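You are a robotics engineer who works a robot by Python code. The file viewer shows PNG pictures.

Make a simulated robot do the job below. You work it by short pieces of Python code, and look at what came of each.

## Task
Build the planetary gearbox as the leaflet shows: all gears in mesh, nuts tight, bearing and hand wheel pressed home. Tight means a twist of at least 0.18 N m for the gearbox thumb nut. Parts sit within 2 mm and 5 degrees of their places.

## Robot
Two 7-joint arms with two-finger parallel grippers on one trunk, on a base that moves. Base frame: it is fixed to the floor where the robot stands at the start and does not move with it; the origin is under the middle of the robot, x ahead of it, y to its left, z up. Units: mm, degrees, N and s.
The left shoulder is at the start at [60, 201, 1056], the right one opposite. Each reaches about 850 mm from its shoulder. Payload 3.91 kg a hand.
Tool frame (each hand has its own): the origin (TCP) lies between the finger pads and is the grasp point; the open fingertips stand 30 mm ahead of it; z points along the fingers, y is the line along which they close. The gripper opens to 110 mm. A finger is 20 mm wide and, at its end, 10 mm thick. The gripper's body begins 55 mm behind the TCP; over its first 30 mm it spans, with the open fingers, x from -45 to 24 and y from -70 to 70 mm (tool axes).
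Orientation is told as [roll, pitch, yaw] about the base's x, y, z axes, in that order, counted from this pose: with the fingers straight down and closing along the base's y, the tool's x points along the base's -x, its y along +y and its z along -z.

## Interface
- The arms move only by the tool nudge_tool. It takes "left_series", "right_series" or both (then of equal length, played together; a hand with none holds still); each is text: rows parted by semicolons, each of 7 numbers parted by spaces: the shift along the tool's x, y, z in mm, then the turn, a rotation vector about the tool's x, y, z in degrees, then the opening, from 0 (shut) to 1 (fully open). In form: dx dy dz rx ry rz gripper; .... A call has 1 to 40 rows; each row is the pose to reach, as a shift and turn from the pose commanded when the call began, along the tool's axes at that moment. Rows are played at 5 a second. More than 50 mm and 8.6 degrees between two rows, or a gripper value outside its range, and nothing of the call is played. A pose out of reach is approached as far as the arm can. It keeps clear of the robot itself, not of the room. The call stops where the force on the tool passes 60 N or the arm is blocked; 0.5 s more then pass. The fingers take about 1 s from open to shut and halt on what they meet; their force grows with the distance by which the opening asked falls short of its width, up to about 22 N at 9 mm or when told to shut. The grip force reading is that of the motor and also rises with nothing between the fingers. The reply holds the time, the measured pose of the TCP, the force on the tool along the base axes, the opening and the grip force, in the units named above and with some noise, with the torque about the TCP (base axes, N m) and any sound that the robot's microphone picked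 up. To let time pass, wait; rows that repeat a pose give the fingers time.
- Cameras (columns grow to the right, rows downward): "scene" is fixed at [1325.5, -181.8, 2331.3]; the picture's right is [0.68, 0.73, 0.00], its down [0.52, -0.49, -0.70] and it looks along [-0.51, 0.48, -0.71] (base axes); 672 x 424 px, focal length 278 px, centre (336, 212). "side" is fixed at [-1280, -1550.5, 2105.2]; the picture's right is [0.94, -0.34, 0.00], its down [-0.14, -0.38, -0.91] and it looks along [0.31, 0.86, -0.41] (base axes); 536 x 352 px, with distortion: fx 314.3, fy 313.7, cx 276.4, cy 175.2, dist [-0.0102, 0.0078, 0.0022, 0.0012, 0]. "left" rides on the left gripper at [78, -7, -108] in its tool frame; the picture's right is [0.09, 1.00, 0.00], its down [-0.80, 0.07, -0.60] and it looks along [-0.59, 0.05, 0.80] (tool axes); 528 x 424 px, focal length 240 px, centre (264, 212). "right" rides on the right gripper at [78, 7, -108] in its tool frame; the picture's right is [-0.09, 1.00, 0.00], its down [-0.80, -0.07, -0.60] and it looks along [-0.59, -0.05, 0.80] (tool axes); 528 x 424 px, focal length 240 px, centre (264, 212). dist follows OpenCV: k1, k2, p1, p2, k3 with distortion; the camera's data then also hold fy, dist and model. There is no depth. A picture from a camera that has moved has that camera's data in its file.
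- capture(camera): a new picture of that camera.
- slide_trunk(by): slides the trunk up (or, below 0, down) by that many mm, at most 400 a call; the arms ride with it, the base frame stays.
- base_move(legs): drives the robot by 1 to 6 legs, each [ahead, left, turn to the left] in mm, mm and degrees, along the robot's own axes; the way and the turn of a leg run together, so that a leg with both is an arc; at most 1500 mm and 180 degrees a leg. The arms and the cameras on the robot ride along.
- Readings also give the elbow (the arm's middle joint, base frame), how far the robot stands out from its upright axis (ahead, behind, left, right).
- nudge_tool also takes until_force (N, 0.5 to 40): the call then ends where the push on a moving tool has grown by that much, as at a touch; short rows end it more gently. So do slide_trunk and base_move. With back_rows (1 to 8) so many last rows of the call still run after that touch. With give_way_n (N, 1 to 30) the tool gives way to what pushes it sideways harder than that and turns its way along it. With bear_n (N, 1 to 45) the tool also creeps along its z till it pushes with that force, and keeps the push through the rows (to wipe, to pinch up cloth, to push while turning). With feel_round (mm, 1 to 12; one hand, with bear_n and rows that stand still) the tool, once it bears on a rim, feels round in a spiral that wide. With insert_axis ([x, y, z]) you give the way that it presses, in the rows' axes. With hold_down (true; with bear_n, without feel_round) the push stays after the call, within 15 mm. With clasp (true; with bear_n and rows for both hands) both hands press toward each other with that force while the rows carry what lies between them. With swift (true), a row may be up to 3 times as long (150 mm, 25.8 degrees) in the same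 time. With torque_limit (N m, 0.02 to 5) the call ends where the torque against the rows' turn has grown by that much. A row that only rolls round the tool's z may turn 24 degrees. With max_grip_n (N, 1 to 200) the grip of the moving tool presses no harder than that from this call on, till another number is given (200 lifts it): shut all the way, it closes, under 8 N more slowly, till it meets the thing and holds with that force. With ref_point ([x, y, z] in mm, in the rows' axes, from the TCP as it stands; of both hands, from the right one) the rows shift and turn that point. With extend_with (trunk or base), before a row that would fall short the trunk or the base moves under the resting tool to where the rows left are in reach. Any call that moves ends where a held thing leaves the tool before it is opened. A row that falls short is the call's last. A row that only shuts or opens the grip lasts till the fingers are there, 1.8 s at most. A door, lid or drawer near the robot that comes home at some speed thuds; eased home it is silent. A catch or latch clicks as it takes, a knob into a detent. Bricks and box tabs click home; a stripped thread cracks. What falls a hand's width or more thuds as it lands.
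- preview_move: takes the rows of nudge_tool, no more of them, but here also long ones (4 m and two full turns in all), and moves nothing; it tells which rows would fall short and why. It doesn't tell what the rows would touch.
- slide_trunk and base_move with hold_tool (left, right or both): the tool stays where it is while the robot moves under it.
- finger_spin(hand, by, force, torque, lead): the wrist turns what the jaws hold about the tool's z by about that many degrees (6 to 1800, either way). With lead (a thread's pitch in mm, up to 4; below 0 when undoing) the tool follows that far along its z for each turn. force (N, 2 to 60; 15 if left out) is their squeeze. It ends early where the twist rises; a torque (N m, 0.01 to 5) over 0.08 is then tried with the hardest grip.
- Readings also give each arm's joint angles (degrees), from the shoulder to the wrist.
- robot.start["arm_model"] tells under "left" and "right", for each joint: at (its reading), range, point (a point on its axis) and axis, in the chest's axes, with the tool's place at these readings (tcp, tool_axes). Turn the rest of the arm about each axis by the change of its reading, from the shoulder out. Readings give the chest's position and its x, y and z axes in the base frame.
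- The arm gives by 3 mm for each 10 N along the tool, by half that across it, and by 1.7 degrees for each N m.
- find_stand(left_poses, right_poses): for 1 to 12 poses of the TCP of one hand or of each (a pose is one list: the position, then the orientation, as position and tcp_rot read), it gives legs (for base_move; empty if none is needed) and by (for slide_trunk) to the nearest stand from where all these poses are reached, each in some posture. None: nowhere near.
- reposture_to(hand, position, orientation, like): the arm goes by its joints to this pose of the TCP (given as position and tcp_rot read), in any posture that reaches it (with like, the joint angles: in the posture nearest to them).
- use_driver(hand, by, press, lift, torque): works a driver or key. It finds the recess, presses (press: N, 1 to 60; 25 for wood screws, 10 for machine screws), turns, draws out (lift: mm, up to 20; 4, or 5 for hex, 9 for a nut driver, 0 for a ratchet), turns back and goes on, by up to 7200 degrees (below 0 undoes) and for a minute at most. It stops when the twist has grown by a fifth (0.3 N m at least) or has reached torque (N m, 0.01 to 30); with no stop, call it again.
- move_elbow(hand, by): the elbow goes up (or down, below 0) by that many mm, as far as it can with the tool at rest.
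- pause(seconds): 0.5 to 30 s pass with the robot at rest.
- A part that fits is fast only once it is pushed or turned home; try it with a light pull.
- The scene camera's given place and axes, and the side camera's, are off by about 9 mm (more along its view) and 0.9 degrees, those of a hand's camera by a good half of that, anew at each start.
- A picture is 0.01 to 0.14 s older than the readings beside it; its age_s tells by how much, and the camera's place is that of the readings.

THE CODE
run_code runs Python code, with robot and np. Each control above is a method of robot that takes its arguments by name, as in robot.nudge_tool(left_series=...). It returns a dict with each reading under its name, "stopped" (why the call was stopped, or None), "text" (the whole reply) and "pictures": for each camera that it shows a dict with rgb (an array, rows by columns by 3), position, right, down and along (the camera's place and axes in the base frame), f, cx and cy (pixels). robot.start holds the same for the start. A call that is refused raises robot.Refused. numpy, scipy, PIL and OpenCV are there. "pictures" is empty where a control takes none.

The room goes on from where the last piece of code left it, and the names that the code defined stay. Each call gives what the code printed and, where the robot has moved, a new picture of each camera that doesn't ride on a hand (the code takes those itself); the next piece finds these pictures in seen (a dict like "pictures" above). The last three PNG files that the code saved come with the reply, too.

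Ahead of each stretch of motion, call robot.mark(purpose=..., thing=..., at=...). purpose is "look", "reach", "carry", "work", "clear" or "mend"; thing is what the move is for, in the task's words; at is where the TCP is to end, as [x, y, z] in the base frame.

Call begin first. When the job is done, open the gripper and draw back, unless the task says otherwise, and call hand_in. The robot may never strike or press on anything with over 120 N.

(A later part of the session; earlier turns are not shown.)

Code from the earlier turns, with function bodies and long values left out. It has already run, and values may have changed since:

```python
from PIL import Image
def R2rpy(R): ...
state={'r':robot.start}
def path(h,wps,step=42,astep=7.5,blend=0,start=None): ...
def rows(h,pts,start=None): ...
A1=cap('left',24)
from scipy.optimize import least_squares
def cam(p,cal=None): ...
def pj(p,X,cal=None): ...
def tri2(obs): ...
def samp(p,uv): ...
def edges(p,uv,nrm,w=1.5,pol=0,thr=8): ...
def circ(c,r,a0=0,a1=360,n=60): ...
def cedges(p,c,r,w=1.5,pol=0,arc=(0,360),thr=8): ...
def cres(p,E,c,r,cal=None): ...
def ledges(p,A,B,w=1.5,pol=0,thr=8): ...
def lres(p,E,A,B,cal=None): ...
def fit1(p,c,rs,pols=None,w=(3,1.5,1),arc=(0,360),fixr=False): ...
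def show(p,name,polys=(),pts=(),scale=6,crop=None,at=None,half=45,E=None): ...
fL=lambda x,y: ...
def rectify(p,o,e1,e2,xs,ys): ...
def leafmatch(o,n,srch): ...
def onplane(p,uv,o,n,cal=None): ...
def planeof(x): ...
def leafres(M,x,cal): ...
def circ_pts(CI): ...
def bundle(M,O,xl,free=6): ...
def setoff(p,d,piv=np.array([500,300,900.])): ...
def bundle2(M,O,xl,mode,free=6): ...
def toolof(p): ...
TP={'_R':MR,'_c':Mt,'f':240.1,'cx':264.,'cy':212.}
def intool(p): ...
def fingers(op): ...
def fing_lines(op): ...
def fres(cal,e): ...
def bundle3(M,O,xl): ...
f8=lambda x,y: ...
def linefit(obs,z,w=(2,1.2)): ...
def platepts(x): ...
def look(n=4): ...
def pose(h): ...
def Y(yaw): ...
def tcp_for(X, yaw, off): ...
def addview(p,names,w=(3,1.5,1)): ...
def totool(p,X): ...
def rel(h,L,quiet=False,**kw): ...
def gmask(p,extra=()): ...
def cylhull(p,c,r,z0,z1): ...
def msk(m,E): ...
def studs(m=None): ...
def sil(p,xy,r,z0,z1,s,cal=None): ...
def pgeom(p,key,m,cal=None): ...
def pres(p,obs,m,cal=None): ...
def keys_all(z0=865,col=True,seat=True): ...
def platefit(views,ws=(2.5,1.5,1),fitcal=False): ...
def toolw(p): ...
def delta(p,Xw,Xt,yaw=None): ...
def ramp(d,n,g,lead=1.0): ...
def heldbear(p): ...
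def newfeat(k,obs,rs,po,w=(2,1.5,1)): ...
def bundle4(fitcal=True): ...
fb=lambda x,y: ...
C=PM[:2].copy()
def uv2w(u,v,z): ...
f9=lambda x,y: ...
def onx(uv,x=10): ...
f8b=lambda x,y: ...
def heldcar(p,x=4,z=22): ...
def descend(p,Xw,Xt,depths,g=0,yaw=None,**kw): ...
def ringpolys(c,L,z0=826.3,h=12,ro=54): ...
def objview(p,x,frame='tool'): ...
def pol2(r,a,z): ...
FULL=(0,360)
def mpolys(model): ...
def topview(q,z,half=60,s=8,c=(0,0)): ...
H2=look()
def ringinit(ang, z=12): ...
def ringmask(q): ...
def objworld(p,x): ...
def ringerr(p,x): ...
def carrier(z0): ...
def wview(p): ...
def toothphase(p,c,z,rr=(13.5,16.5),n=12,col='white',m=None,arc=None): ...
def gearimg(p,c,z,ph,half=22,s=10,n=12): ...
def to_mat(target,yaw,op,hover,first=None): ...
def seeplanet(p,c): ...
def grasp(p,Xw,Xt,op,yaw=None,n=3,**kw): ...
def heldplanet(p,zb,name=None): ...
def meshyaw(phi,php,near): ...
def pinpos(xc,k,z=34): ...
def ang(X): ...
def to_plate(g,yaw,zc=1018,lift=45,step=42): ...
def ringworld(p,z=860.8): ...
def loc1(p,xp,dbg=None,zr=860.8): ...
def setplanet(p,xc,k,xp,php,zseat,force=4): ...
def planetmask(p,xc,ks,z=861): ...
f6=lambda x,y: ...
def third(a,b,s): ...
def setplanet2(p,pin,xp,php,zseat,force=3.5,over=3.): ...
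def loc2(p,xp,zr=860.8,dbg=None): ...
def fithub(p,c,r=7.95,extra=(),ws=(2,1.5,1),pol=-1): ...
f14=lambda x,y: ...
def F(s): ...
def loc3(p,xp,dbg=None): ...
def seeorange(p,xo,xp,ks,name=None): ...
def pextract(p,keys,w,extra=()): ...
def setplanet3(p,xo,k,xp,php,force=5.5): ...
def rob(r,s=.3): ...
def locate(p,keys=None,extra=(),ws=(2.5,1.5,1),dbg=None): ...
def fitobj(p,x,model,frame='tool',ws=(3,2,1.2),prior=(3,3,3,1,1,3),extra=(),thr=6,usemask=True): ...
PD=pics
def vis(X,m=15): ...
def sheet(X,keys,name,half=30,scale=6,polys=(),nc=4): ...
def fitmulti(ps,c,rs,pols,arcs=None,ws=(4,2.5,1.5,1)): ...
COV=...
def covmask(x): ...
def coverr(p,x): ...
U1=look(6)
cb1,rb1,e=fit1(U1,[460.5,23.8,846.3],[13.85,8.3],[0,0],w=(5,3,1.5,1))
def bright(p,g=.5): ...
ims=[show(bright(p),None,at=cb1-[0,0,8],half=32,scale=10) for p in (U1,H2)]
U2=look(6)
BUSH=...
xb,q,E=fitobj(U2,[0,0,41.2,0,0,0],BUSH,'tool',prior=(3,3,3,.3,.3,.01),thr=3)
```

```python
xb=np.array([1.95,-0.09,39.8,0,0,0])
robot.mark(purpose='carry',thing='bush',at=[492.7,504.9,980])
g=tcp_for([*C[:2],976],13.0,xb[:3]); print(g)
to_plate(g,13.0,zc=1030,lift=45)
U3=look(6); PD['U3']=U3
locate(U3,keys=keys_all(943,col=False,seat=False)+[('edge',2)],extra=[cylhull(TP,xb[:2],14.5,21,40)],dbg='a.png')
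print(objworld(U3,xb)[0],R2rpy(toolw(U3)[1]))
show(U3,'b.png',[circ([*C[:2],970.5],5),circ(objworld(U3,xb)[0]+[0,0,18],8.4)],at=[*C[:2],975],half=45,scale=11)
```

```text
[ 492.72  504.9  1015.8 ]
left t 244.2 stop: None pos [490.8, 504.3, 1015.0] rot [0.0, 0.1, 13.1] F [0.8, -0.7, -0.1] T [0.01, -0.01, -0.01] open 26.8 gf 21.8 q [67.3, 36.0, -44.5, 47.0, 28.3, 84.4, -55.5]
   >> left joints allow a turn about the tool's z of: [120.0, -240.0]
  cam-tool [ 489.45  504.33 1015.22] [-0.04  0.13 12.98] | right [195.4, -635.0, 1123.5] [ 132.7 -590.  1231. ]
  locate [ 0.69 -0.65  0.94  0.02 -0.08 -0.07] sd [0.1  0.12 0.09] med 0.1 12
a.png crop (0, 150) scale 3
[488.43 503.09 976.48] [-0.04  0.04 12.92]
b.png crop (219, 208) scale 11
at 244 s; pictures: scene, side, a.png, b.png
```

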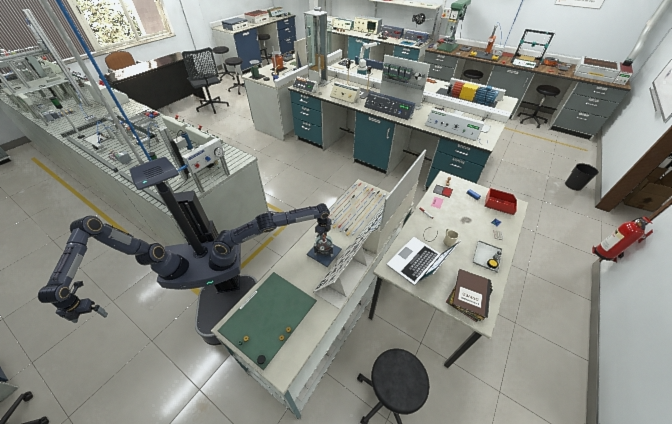

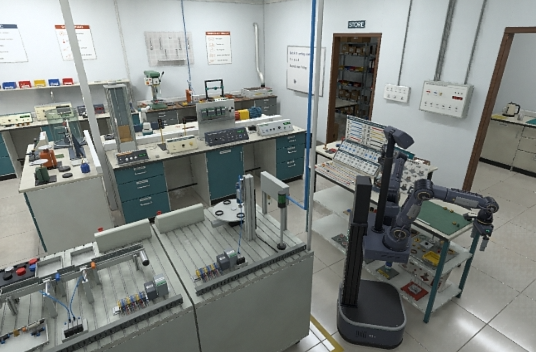

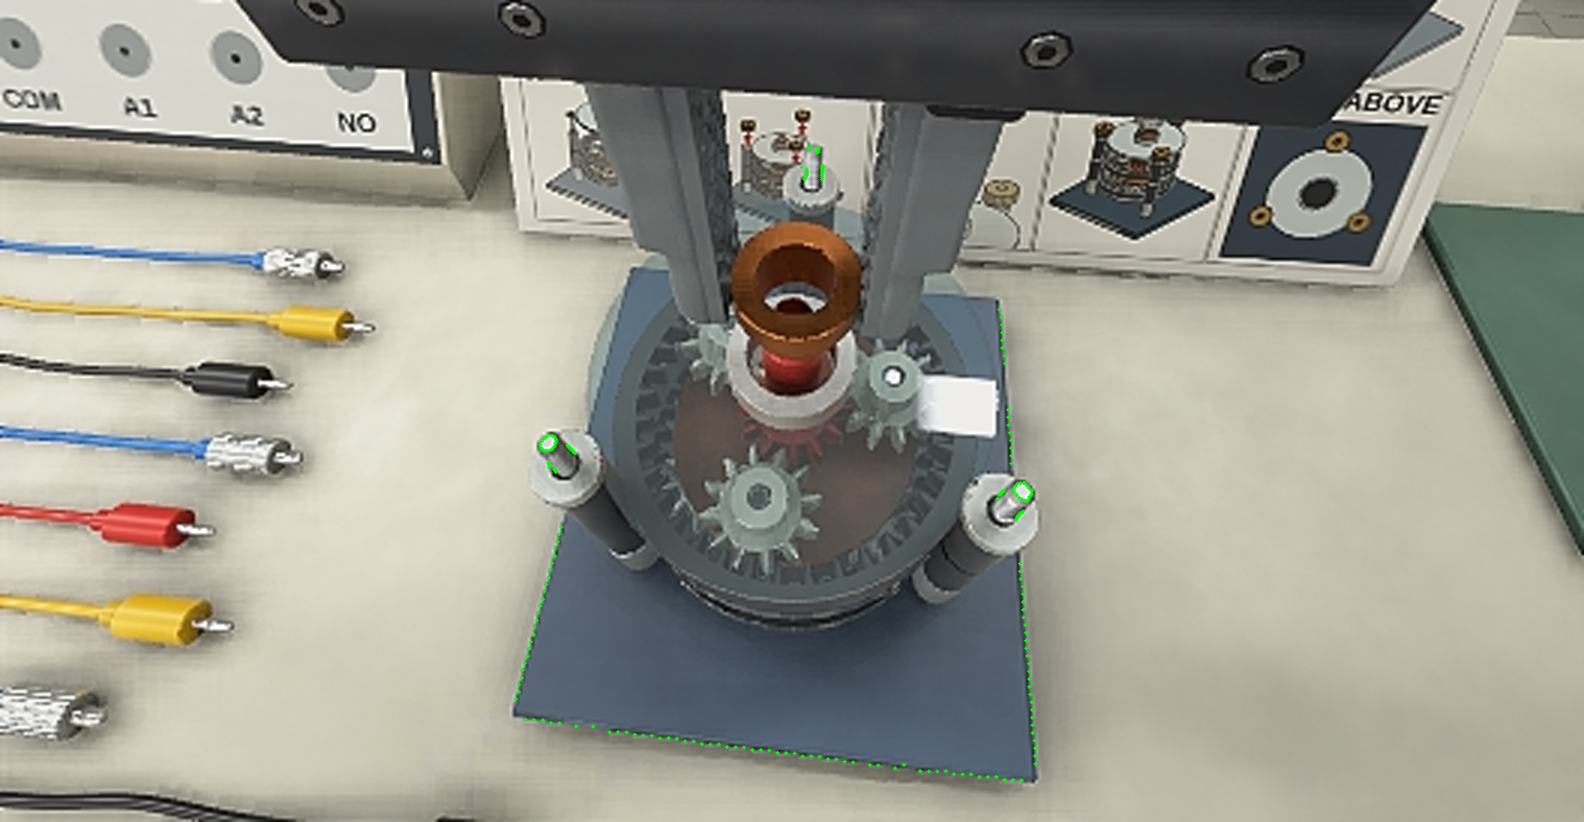

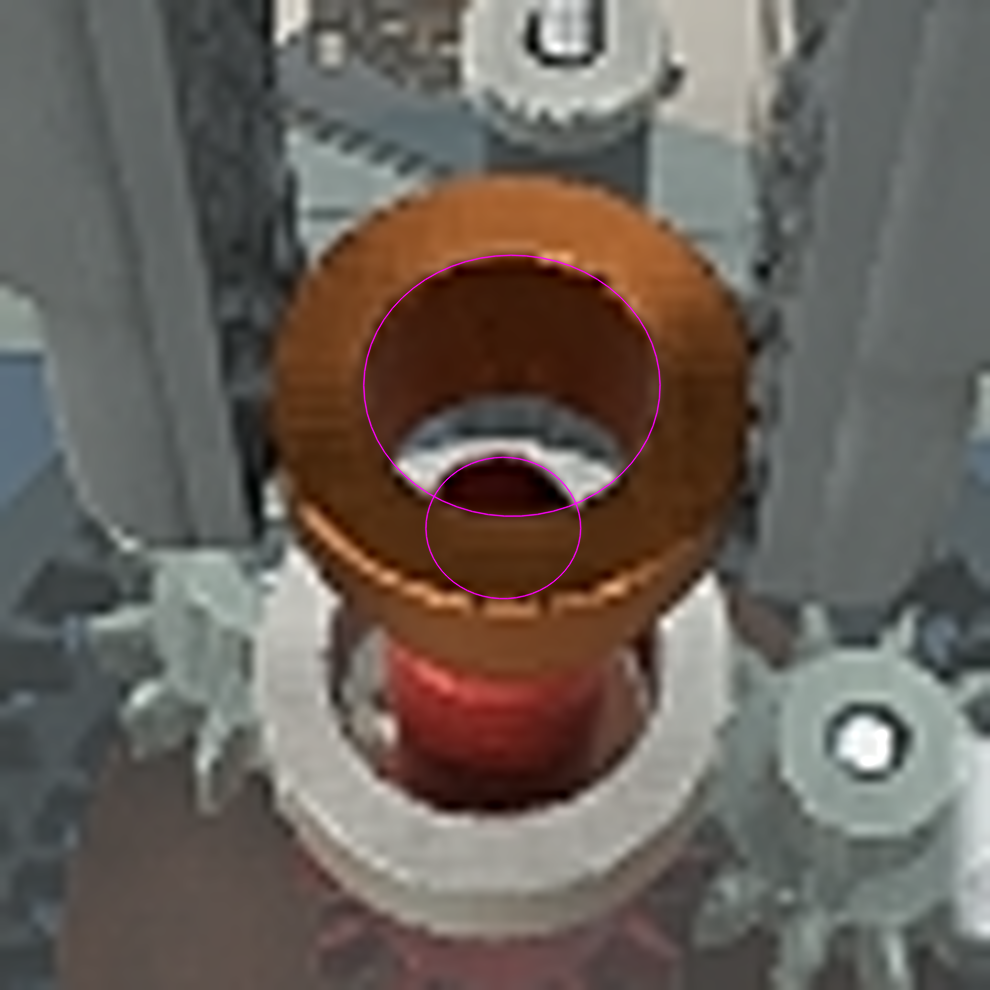

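```python
descend(U3,[490.8,504.55],xb[:3],[2.5,6,10,14],yaw=13.0,until_force=4)
U4=look(6); PD['U4']=U4
locate(U4,keys=keys_all(943,col=False,seat=False)+[('edge',2)],extra=[cylhull(TP,xb[:2],14.5,21,40)])
o=objworld(U4,xb)[0]; print(o,R2rpy(toolw(U4)[1]))
show(U4,'b.png',[circ([*C[:2],970.5],5),circ(o+[0,0,18],8.4),circ(o+[0,0,10],14,100,280),circ(o,10.9,100,280),circ([*C[:2],950.3],17)],at=[*C[:2],968],half=45,scale=11)
```

```text
first [-2.63  0.89  2.5  -0.02 -0.02 -0.08  0.  ] last [-2.63  0.9  14.   -0.02 -0.02 -0.08  0.  ]
left t 245.4 stop: None pos [492.5, 505.4, 1000.0] rot [0.0, 0.1, 13.1] F [0.7, -1.0, -0.9] T [-0.01, 0.0, 0.0] open 26.8 gf 21.6 q [67.6, 37.2, -44.0, 47.6, 28.7, 82.8, -55.7]
   >> left joints allow a turn about the tool's z of: [120.0, -240.0]
  cam-tool [ 492.17  505.43 1001.26] [ 0.04  0.18 12.88] | right [195.4, -635.0, 1123.5] [ 132.7 -590.  1231. ]
  locate [ 0.14  0.19  0.03 -0.06 -0.06  0.  ] sd [0.1  0.11 0.08] med 0.11 10
[490.45 504.93 961.55] [-0.04  0.14 12.88]
b.png crop (221, 205) scale 11
at 245 s; pictures: scene, side, b.png
```

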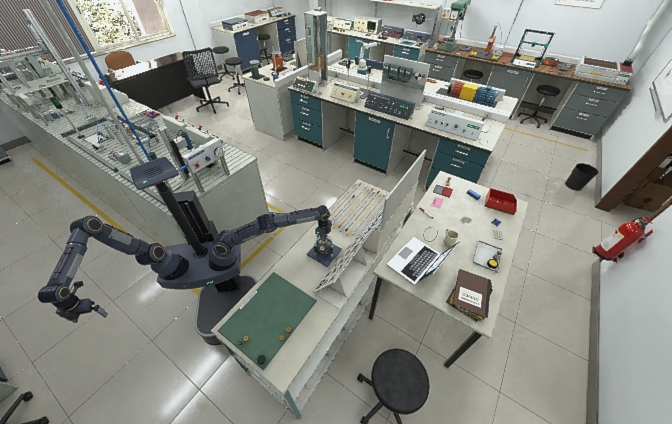

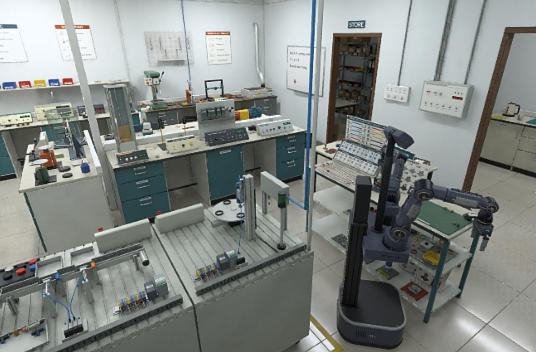

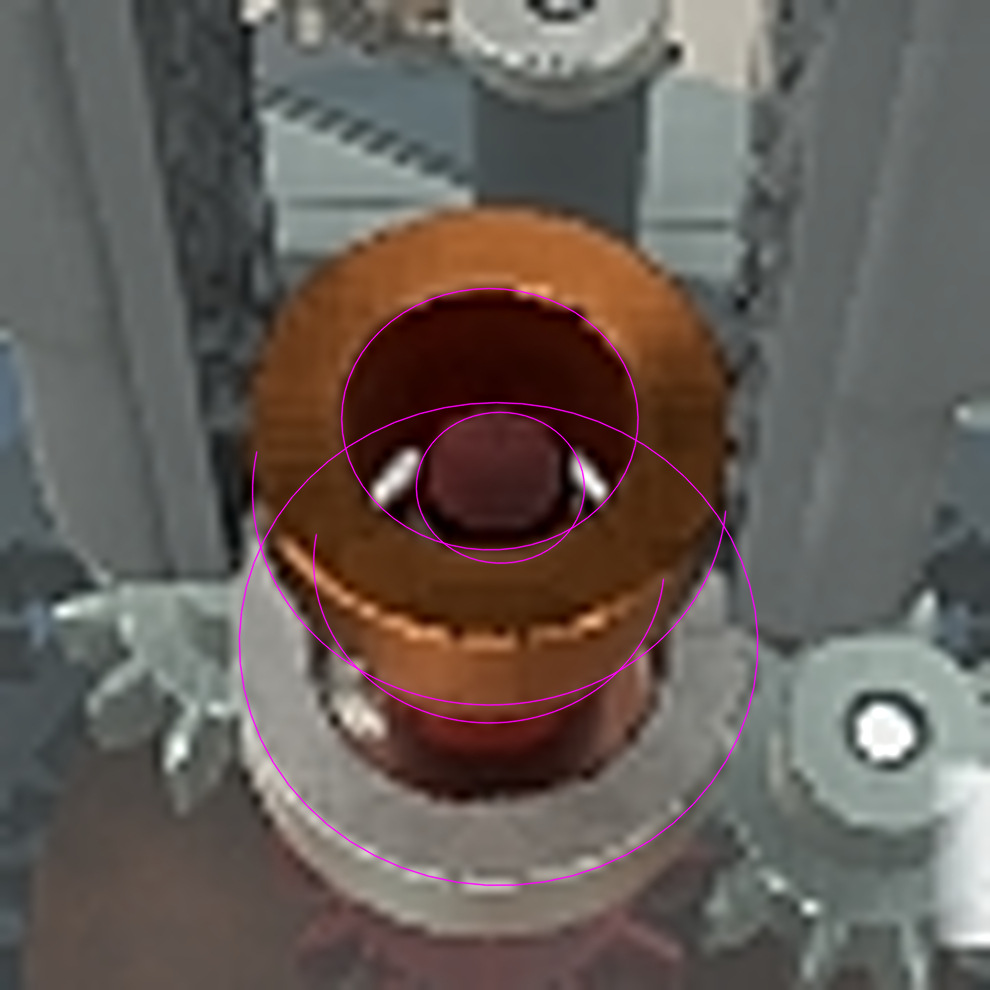

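```python
descend(U4,[490.75,504.7],xb[:3],[2,4,7,10,12,14,17,20,22,24,26],yaw=12.9,until_force=8)
U5=look(6); PD['U5']=U5
locate(U5,keys=keys_all(943,col=False,seat=False)+[('edge',2)],extra=[cylhull(TP,xb[:2],14.5,21,40)])
xb2,q,E=fitobj(U5,xb,BUSH[:3],'tool',prior=(3,3,1,.3,.3,.01),thr=3)
o=objworld(U5,xb)[0]; print(o,objworld(U5,xb2)[0],R2rpy(toolw(U5)[1]))
show(U5,'b.png',[circ([*C[:2],970.5],5),circ(o+[0,0,18],8.4),circ(o+[0,0,10],14,100,280),circ([*C[:2],950.3],17)],at=[*C[:2],955],half=45,scale=11)
show(U5,'a.png',at=[*C[:2],955],half=45,scale=11)
```

```text
first [-0.2  -0.3   2.   -0.02 -0.07 -0.02  0.  ] last [-0.25 -0.29 26.   -0.02 -0.07 -0.02  0.  ]
left t 248.2 stop: stopped in row 11 (left hand): the force on the tool changed by as much as was asked; the commanded pose now lies on the row's line, as far along as the tool got pos [492.7, 505.0, 981.5] rot [0.0, 0.1, 13.1] F [0.5, 0.2, 0.7] T [0.01, 0.01, 0.02] open 26.8 gf 22.3 q [67.4, 38.0, -43.4, 49.7, 28.8, 80.0, -56.1]
   >> left joints allow a turn about the tool's z of: [120.0, -240.0]
   >> stopped in row 11 (left hand): the force on the tool changed by as much as was asked; the commanded pose now lies on the row's line, as far along as the tool got
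  cam-tool [491.75 505.59 981.86] [-0.09  0.17 12.87] | right [195.4, -635.0, 1123.4] [ 132.7 -590.  1231. ]
  locate [ 0.71 -0.73 -0.07  0.05 -0.1  -0.  ] sd [0.08 0.1  0.07] med 0.1 9
  obj [ 0.7   0.05 41.56  0.11  0.15 -0.  ] sd [0.22 0.08 0.3  0.21 0.22 0.01] res [(36, 0.0), (35, -0.12), (65, -0.11)]
[490.73 504.37 942.14] [491.92 504.78 940.37] [-0.06  0.06 12.86]
b.png crop (220, 201) scale 11
a.png crop (220, 201) scale 11
at 248 s; pictures: scene, side, b.png, a.png
```

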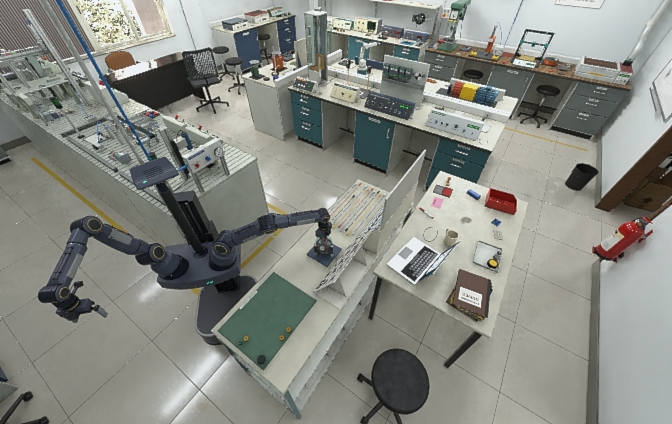

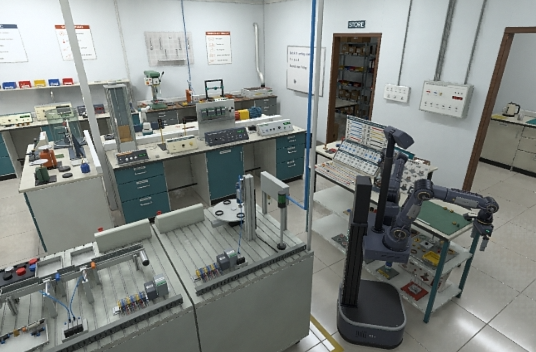

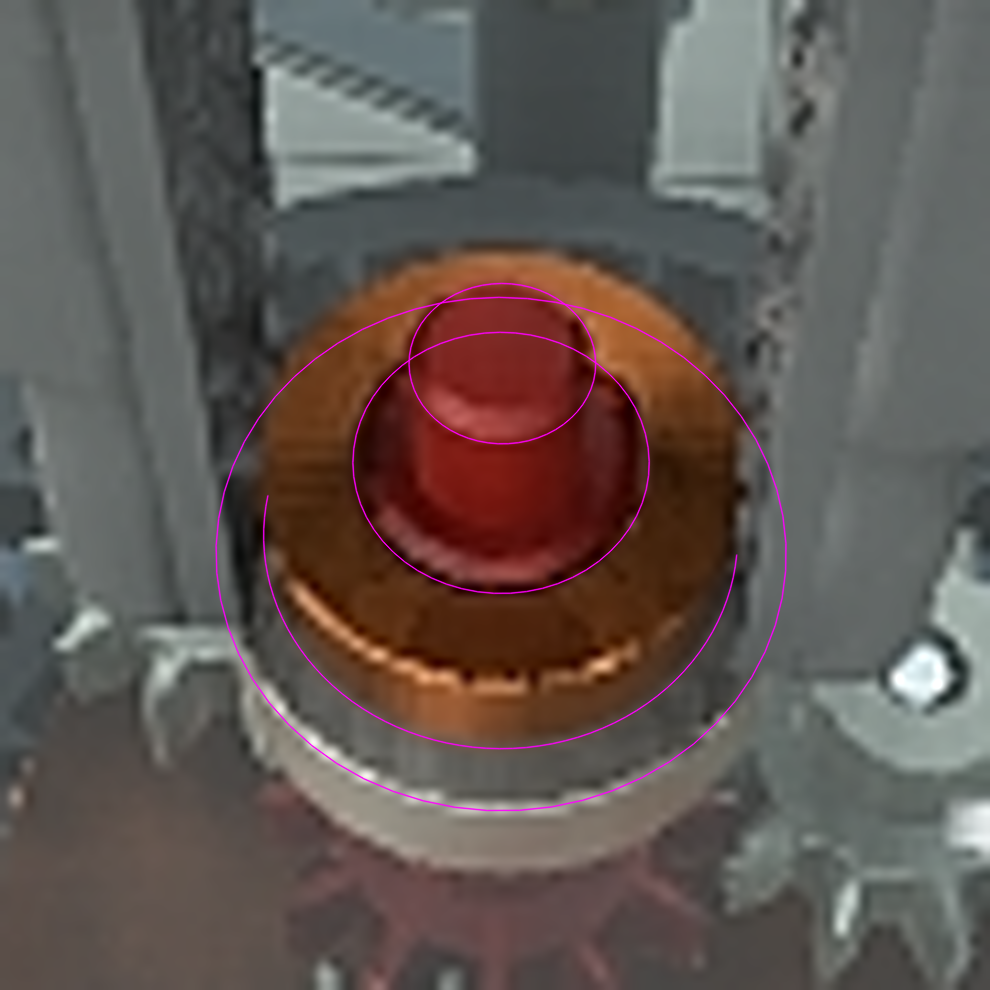

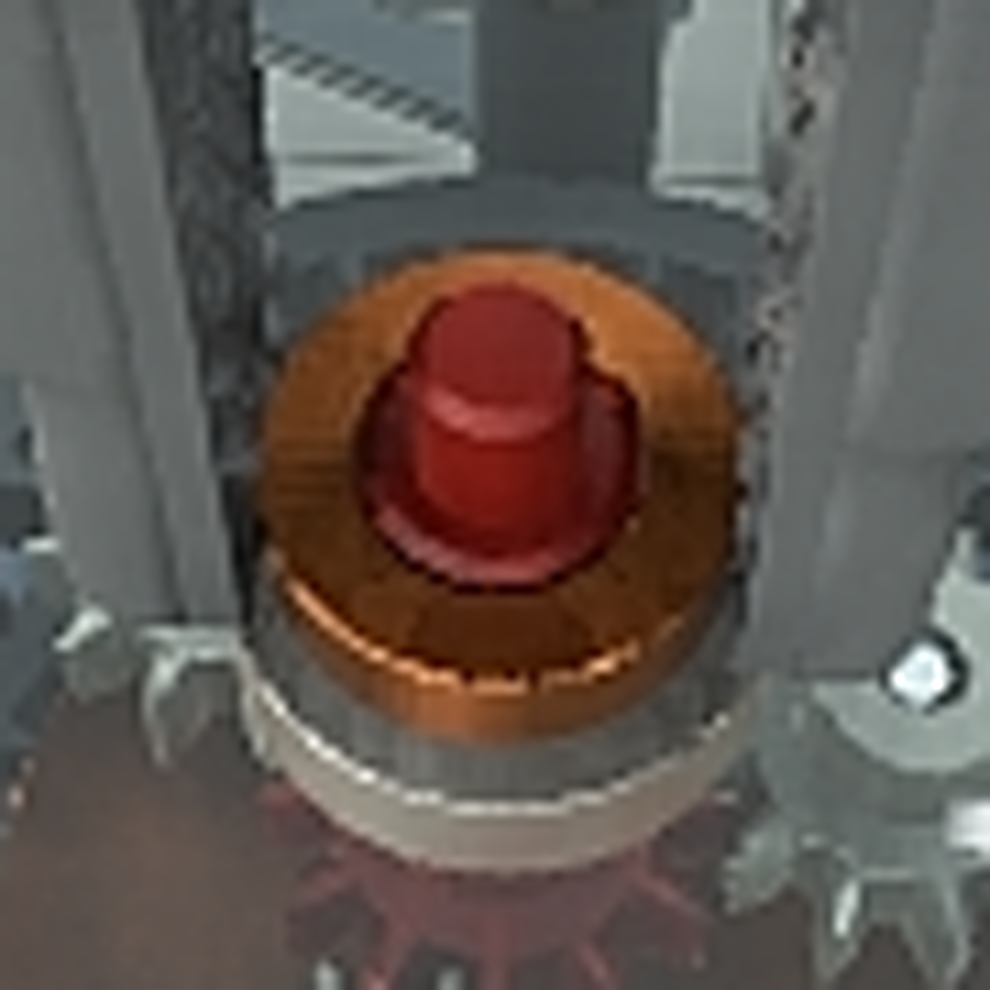

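```python
robot.mark(purpose='clear',thing='bush',at=[492.7,505,1015])
rel('left',[(0,0,0,0,.33),(0,0,-6,0,.35),(0,0,-20,0,.36),(0,0,-33,0,.36)])
U6=look(8); PD['U6']=U6
locate(U6,keys=keys_all(943,col=False,seat=False)+[('edge',2)])
xw,q,E=fitobj(U6,[490.7,504.7,935.3,0,0,12.5],COV[:1]+COV[3:],'world',ws=(2,1.5,1))
cb2,rb2,e=fit1(U6,[490.7,504.7,958.3],[13.9,8.42],[0,0],w=(2,1.5,1)); print(cb2,rb2,e)
show(U6,'b.png',[circ([490.7,504.7,958.3],13.9),circ([490.7,504.7,950.3],14,100,280),circ([490.7,504.7,950.3],17)],at=[*C[:2],955],half=35,scale=14)
show(U6,'a.png',at=[*C[:2],955],half=35,scale=14)
```

```text
left t 249.8 stop: None pos [492.8, 505.3, 1014.4] rot [-0.2, -0.5, 13.0] F [-0.1, -0.6, 0.3] T [0.0, 0.0, 0.0] open 39.6 gf 0.0 q [68.1, 36.1, -43.3, 46.5, 28.3, 84.2, -55.3]
   >> left joints allow a turn about the tool's z of: [120.0, -240.0]
  cam-tool [ 493.48  505.26 1014.31] [-0.17 -0.39 12.94] | right [195.4, -635.0, 1123.5] [ 132.7 -590.  1231.1]
  locate [-1.03 -0.12  0.55 -0.01 -0.06  0.01] sd [0.11 0.13 0.09] med 0.11 10
  obj [490.76 504.42 935.34   0.13   0.01  12.76] sd [0.04 0.03 0.1  0.23 0.08 0.05] res [(42, -0.57), (42, 0.08), (14, 0.17), (66, -0.14), (26, 0.22), (73, -0.1), (27, 0.25)]
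[490.64 504.62 958.3 ] [14.08  8.58] 0.20630061622257878
b.png crop (230, 233) scale 14
a.png crop (230, 233) scale 14
at 250 s; pictures: scene, side, b.png, a.png
```

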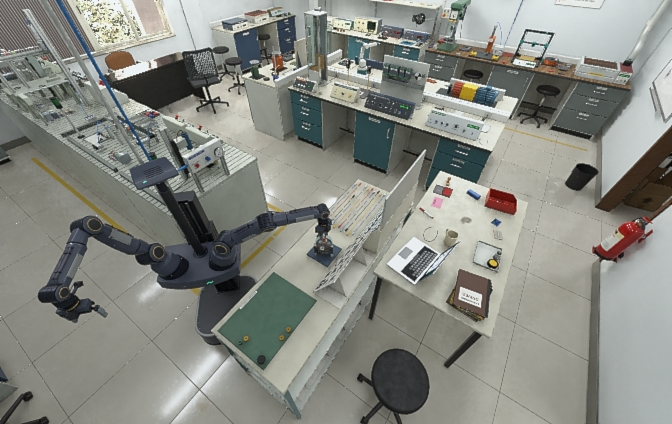

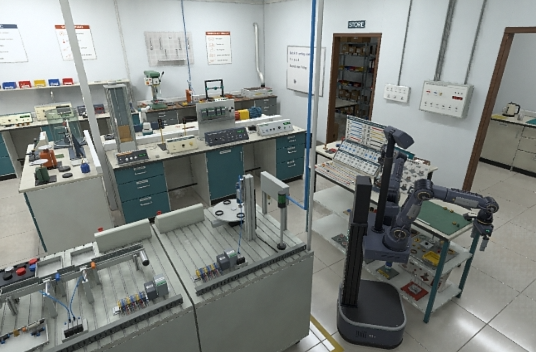

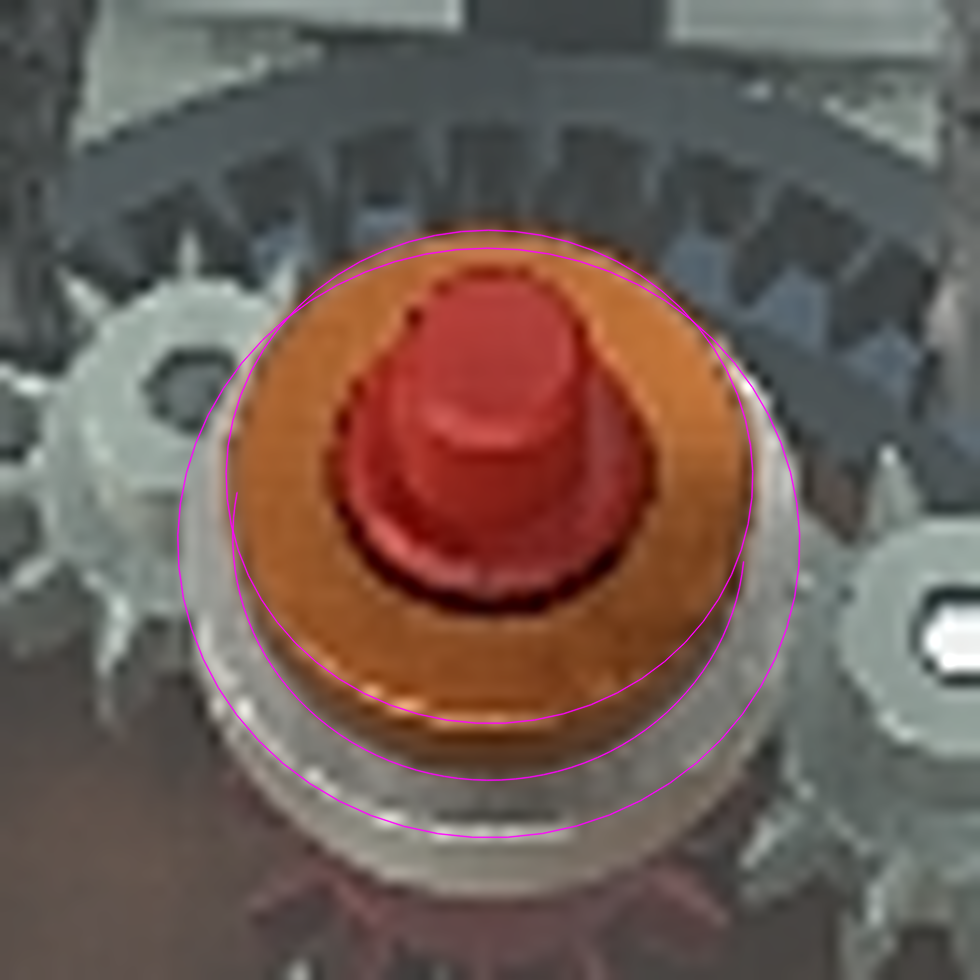

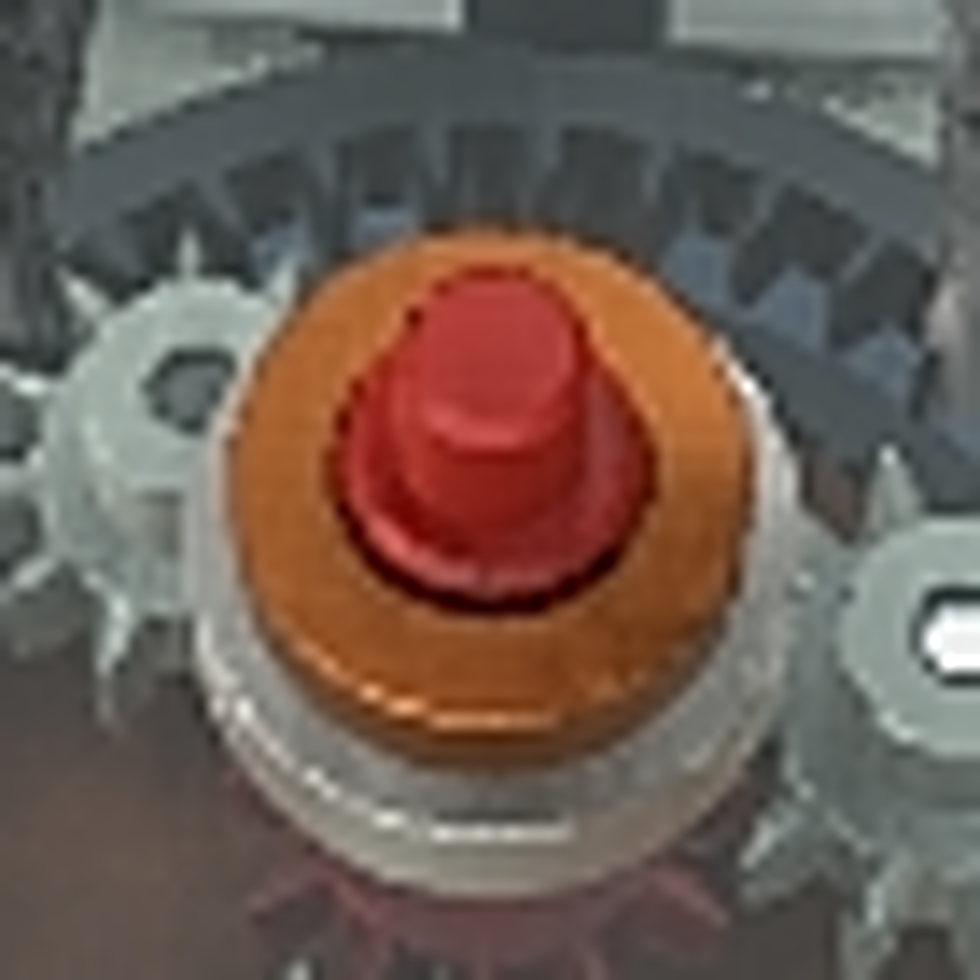

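```python
S=studs(); print(S)
def prev(wps,h='left'):
    pts=path(h,wps,120,25,0.0)
    r=robot.preview_move(**{h+'_series':rows(h,pts)}); print(r['text'])
for s in S:
    prev([([*s,1012],Y(130),0.3),([*s,990],Y(130),.3),([*s,975],Y(-90),.3)])
```

```text
[array([551.41, 517.77]), array([448.95, 550.12]), array([472.17, 445.22])]
left hand would fall short: row 9, 10 (row 9: joint 7 at its end (1 is at the shoulder); short by 1.0 mm and 26.0 degrees; another posture of the arm reaches the last pose; with extend_with the robot looks for a place from which the rows are in reach)
left hand would fall short: row 9, 10 (row 9: joint 7 at its end (1 is at the shoulder); short by 1.0 mm and 27.0 degrees; another posture of the arm reaches the last pose; with extend_with the robot looks for a place from which the rows are in reach)
left hand would fall short: row 9 (row 9: joint 7 at its end (1 is at the shoulder); short by 0.0 mm and 4.0 degrees; another posture of the arm reaches the last pose; with extend_with the robot looks for a place from which the rows are in reach)
at 250 s; pictures: scene, side
```

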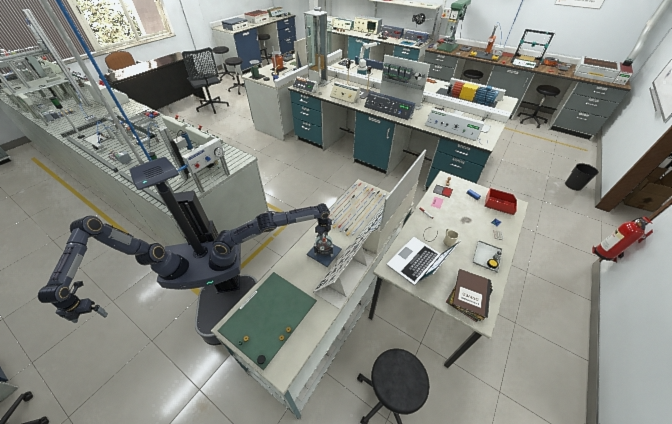

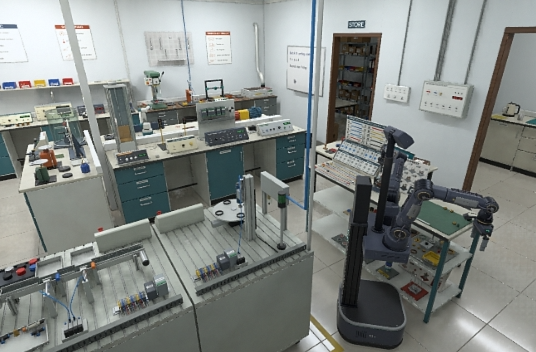

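```python
robot.mark(purpose='reach',thing='thumb nut',at=[746.3,24.1,860.5])
to_mat([746.3,24.1,860.5],50,.37,30,first=1015)
V1=look(6); PD['V1']=V1
cn,rn,e=fit1(V1,[746.3,24.1,841.2],[3.4],[0],w=(6,3,1.5,1)); print(cn,rn,e)
cn2,rn2,e=fit1(V1,cn,[12.5,3.4],[0,0],w=(1.5,1)); print(cn2,rn2,e)
show(V1,'a.png',scale=3)
show(V1,'b.png',[circ(cn2,rn2[0]),circ(cn2,rn2[1]),circ(cn2-[0,0,15],13,140,320)],at=cn-[0,0,5],half=35,scale=14)
```

```text
left t 253.4 stop: None pos [747.7, 24.2, 889.5] rot [0.0, 0.4, 50.1] F [0.6, 0.2, 0.2] T [-0.02, 0.03, 0.03] open 39.6 gf 0.0 q [7.9, 56.5, -47.4, 56.1, 23.8, 67.0, 38.8]
   >> left joints allow a turn about the tool's z of: [230.0, -140.0]
  cam-tool [747.48  23.89 890.02] [-0.01  0.43 50.14] | right [193.9, -636.9, 1122.4] [ 131.  -589.5 1231.1]
[745.64  24.88 841.2 ] [3.53] 0.11013973055751228
[745.45  24.52 841.2 ] [12.5   3.52] 0.3811016625472497
a.png crop (0, 150) scale 3
b.png crop (227, 226) scale 14
at 253 s; pictures: scene, side, a.png, b.png
```

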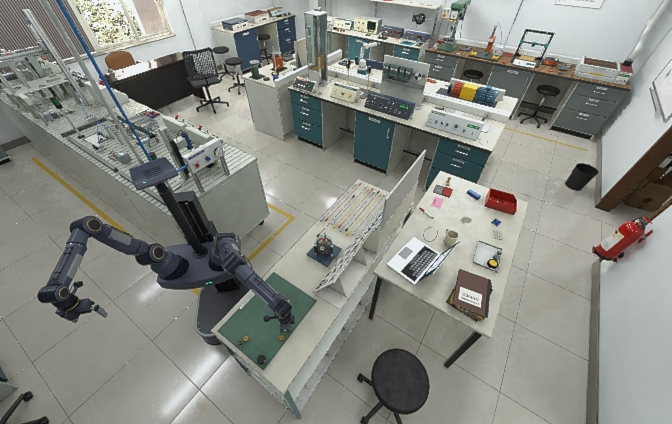

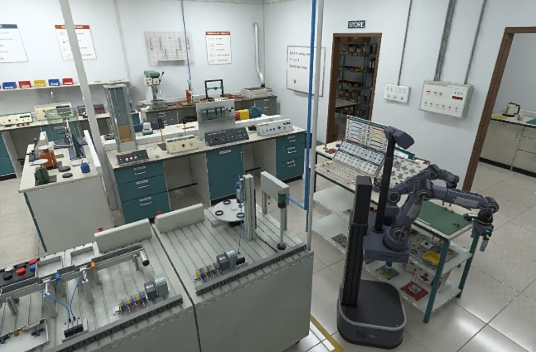

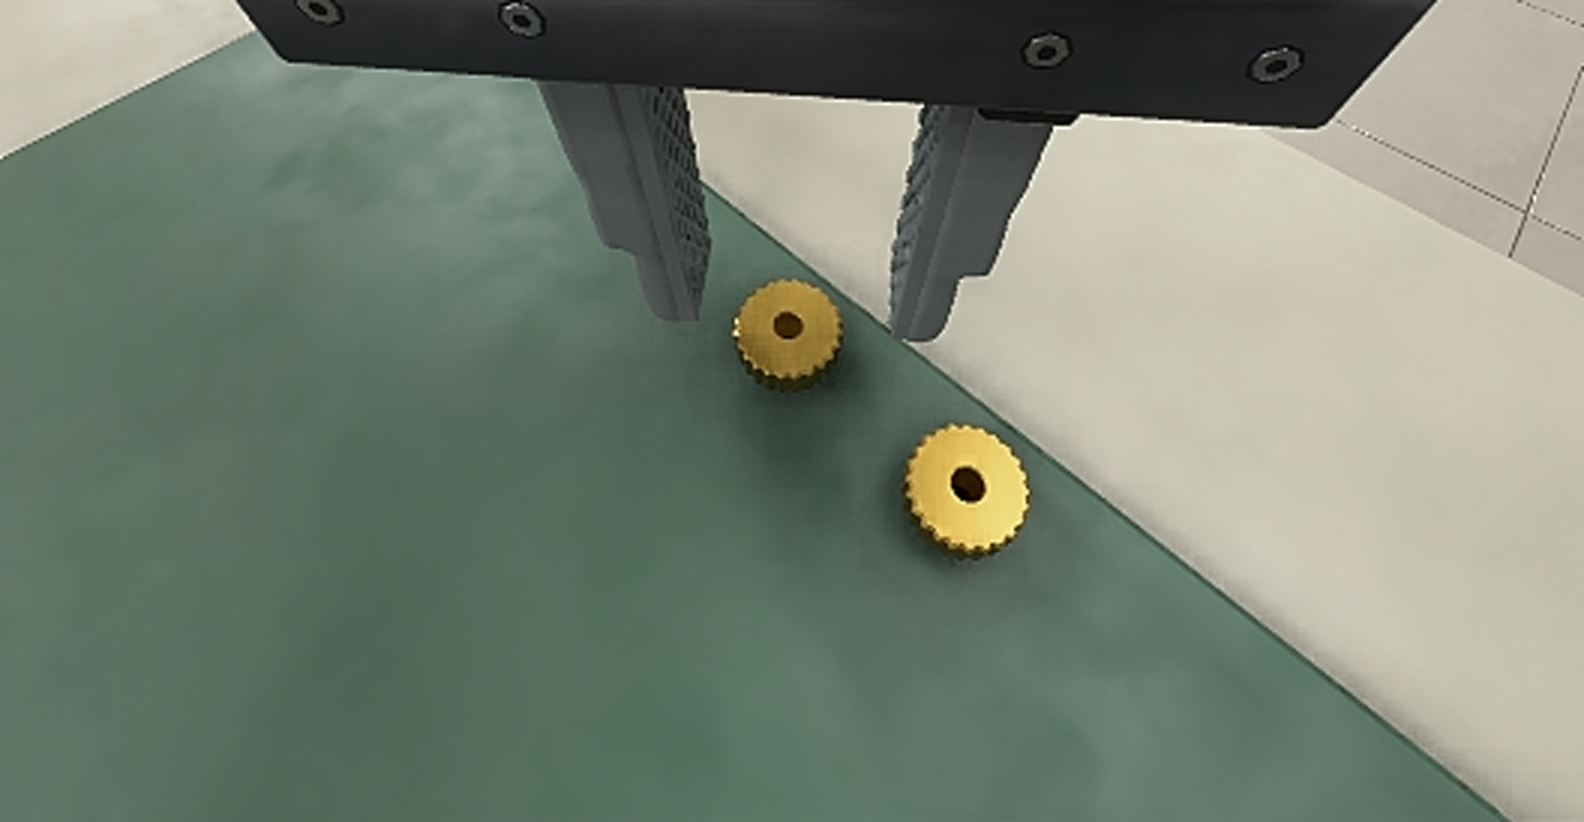

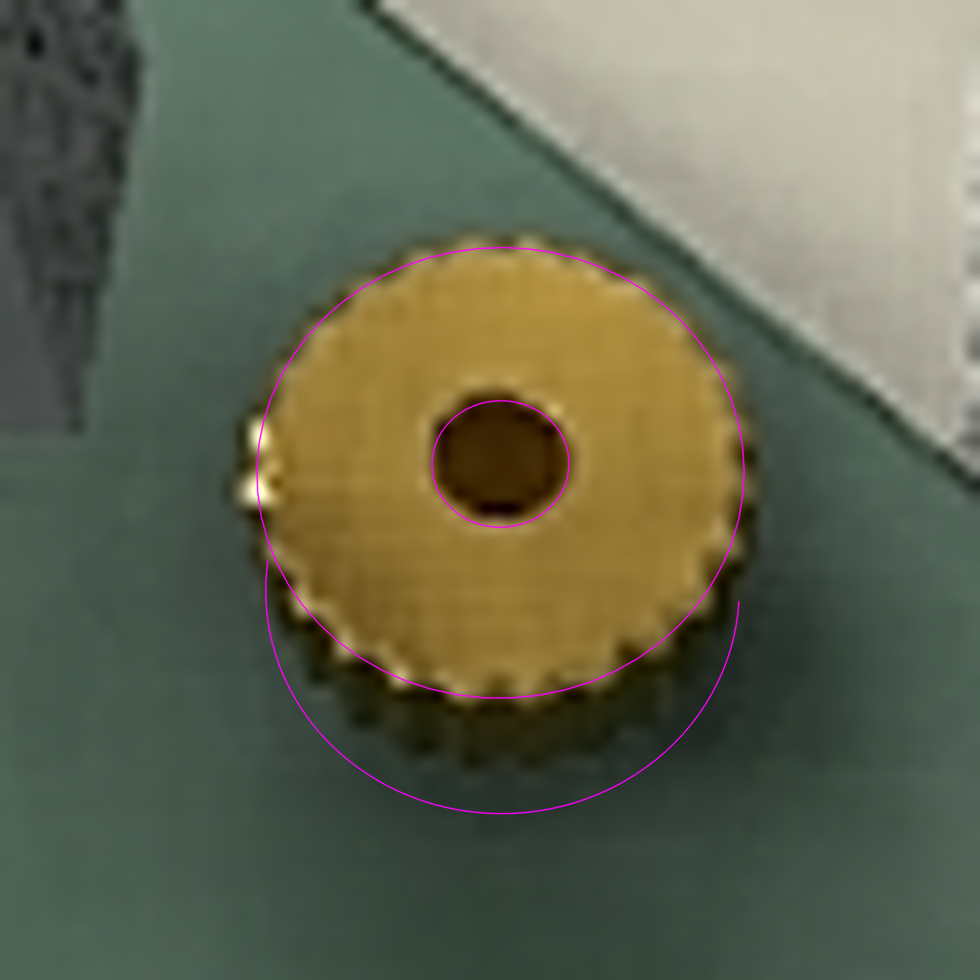

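```python
vn=vis([632.9,-164.6,835]); print(vn)
X=np.array([632.9,-164.6,841.2])
PD['U1b']=bright(U1); PD['U2b']=bright(U2)
ks=[a[0] for a in sorted(vn,key=lambda a:a[1])][:6]+['U1','U2']
sheet(X-[0,0,7],ks,'a.png',half=28,scale=7,polys=[circ(X,12.6)])
print(vis([746.3,24.1,835]))
print(tri2([(V1,pj(V1,cn))]+[(PD[k],pj(PD[k],fit1(PD[k],[746.3,24.1,841.2],[3.5],[0],w=(3,1.5,1))[0])) for k in [a[0] for a in vis([746.3,24.1,841]) if a[0] not in('V1','L0','U1b','U2b') and a[2][1]<230]]))
```

```text
[('B1', 288, array([ 76., 125.])), ('D1', 280, array([289., 137.])), ('D2', 206, array([300., 165.])), ('F1', 268, array([205., 273.])), ('H1', 293, array([ 90., 290.])), ('K1', 225, array([ 31., 237.])), ('N1', 224, array([395., 215.])), ('Q1', 148, array([281.,  88.])), ('U1', 252, array([ 42., 251.]))]
[('L0', 536, array([106., 229.])), ('B1', 330, array([252., 177.])), ('B2', 249, array([368., 164.])), ('B3', 170, array([425., 175.])), ('B4', 161, array([430., 188.])), ('D1', 377, array([375., 241.])), ('D2', 306, array([403., 284.])), ('F1', 284, array([393., 288.])), ('J1', 262, array([129., 291.])), ('M1', 259, array([244., 238.])), ('O1', 184, array([122., 179.])), ('P1_', 181, array([208., 176.])), ('Q1', 263, array([371., 284.])), ('R1', 167, array([56., 21.])), ('T1', 242, array([171., 255.])), ('T2', 220, array([166., 281.])), ('V1', 178, array([264., 161.]))]
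[745.98  24.21 841.43]
at 253 s; pictures: a.png
```

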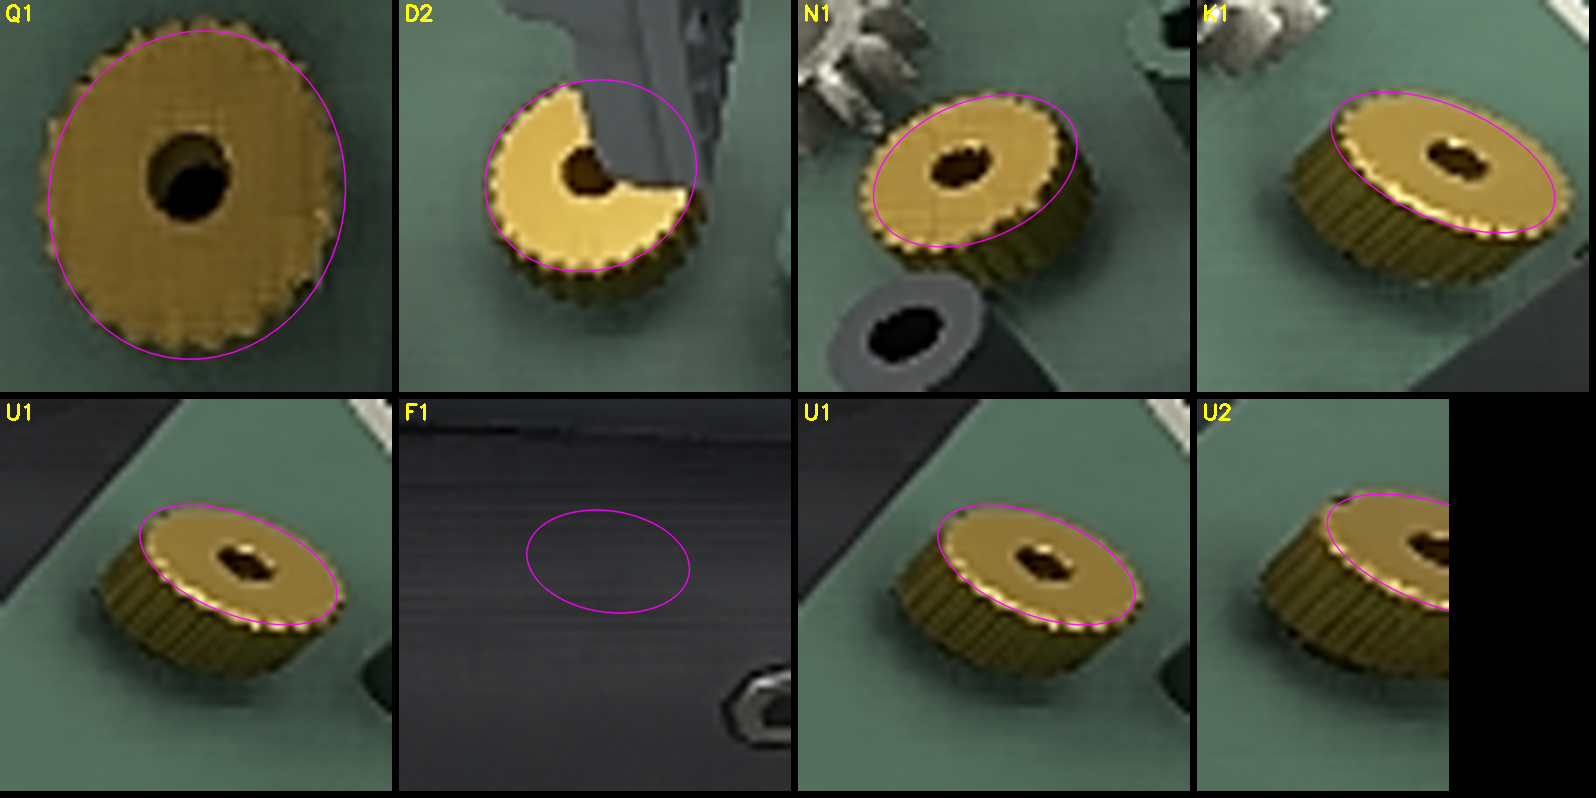

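```python
grasp(V1,[745.6,24.8,841.3],[0,0,19.3],.37,yaw=50)
V2=look(6); PD['V2']=V2
def nutfit(p,z=None,name='a.png'):
    t,R=toolw(p)
    if z is None: z=(t[2]+state['r']['left_position'][2])/2-841.3
    q=intool(p); c=np.array([0,0,z]); 
    c,r,e=fit1(q,c,[3.5],[0],w=(6,3,1.5,1))
    print('  nut top in tool',c,r,e)
    if name: show(q,name,[circ(c,r[0]),circ(c,12.6)],at=c,half=40,scale=12)
    return c
nt=nutfit(V2)
```

```text
d [ 0.29  2.03 29.43 -0.01 -0.43  0.14]
left t 256.0 stop: None pos [745.9, 25.1, 860.3] rot [0.0, 0.0, 50.2] F [-0.7, -0.6, 1.8] T [-0.04, 0.05, 0.01] open 25.1 gf 21.8 q [8.9, 58.6, -46.4, 57.6, 24.3, 63.0, 38.2]
   >> left joints allow a turn about the tool's z of: [240.0, -150.0]
  cam-tool [746.17  24.05 860.19] [ 0.08 -0.06 50.21] | right [193.6, -637.2, 1122.3] [ 130.8 -589.8 1231. ]
  nut top in tool [-1.15  0.09 18.94] [3.59] 0.14436184133198898
a.png crop (225, 196) scale 12
at 256 s; pictures: scene, side, a.png
```

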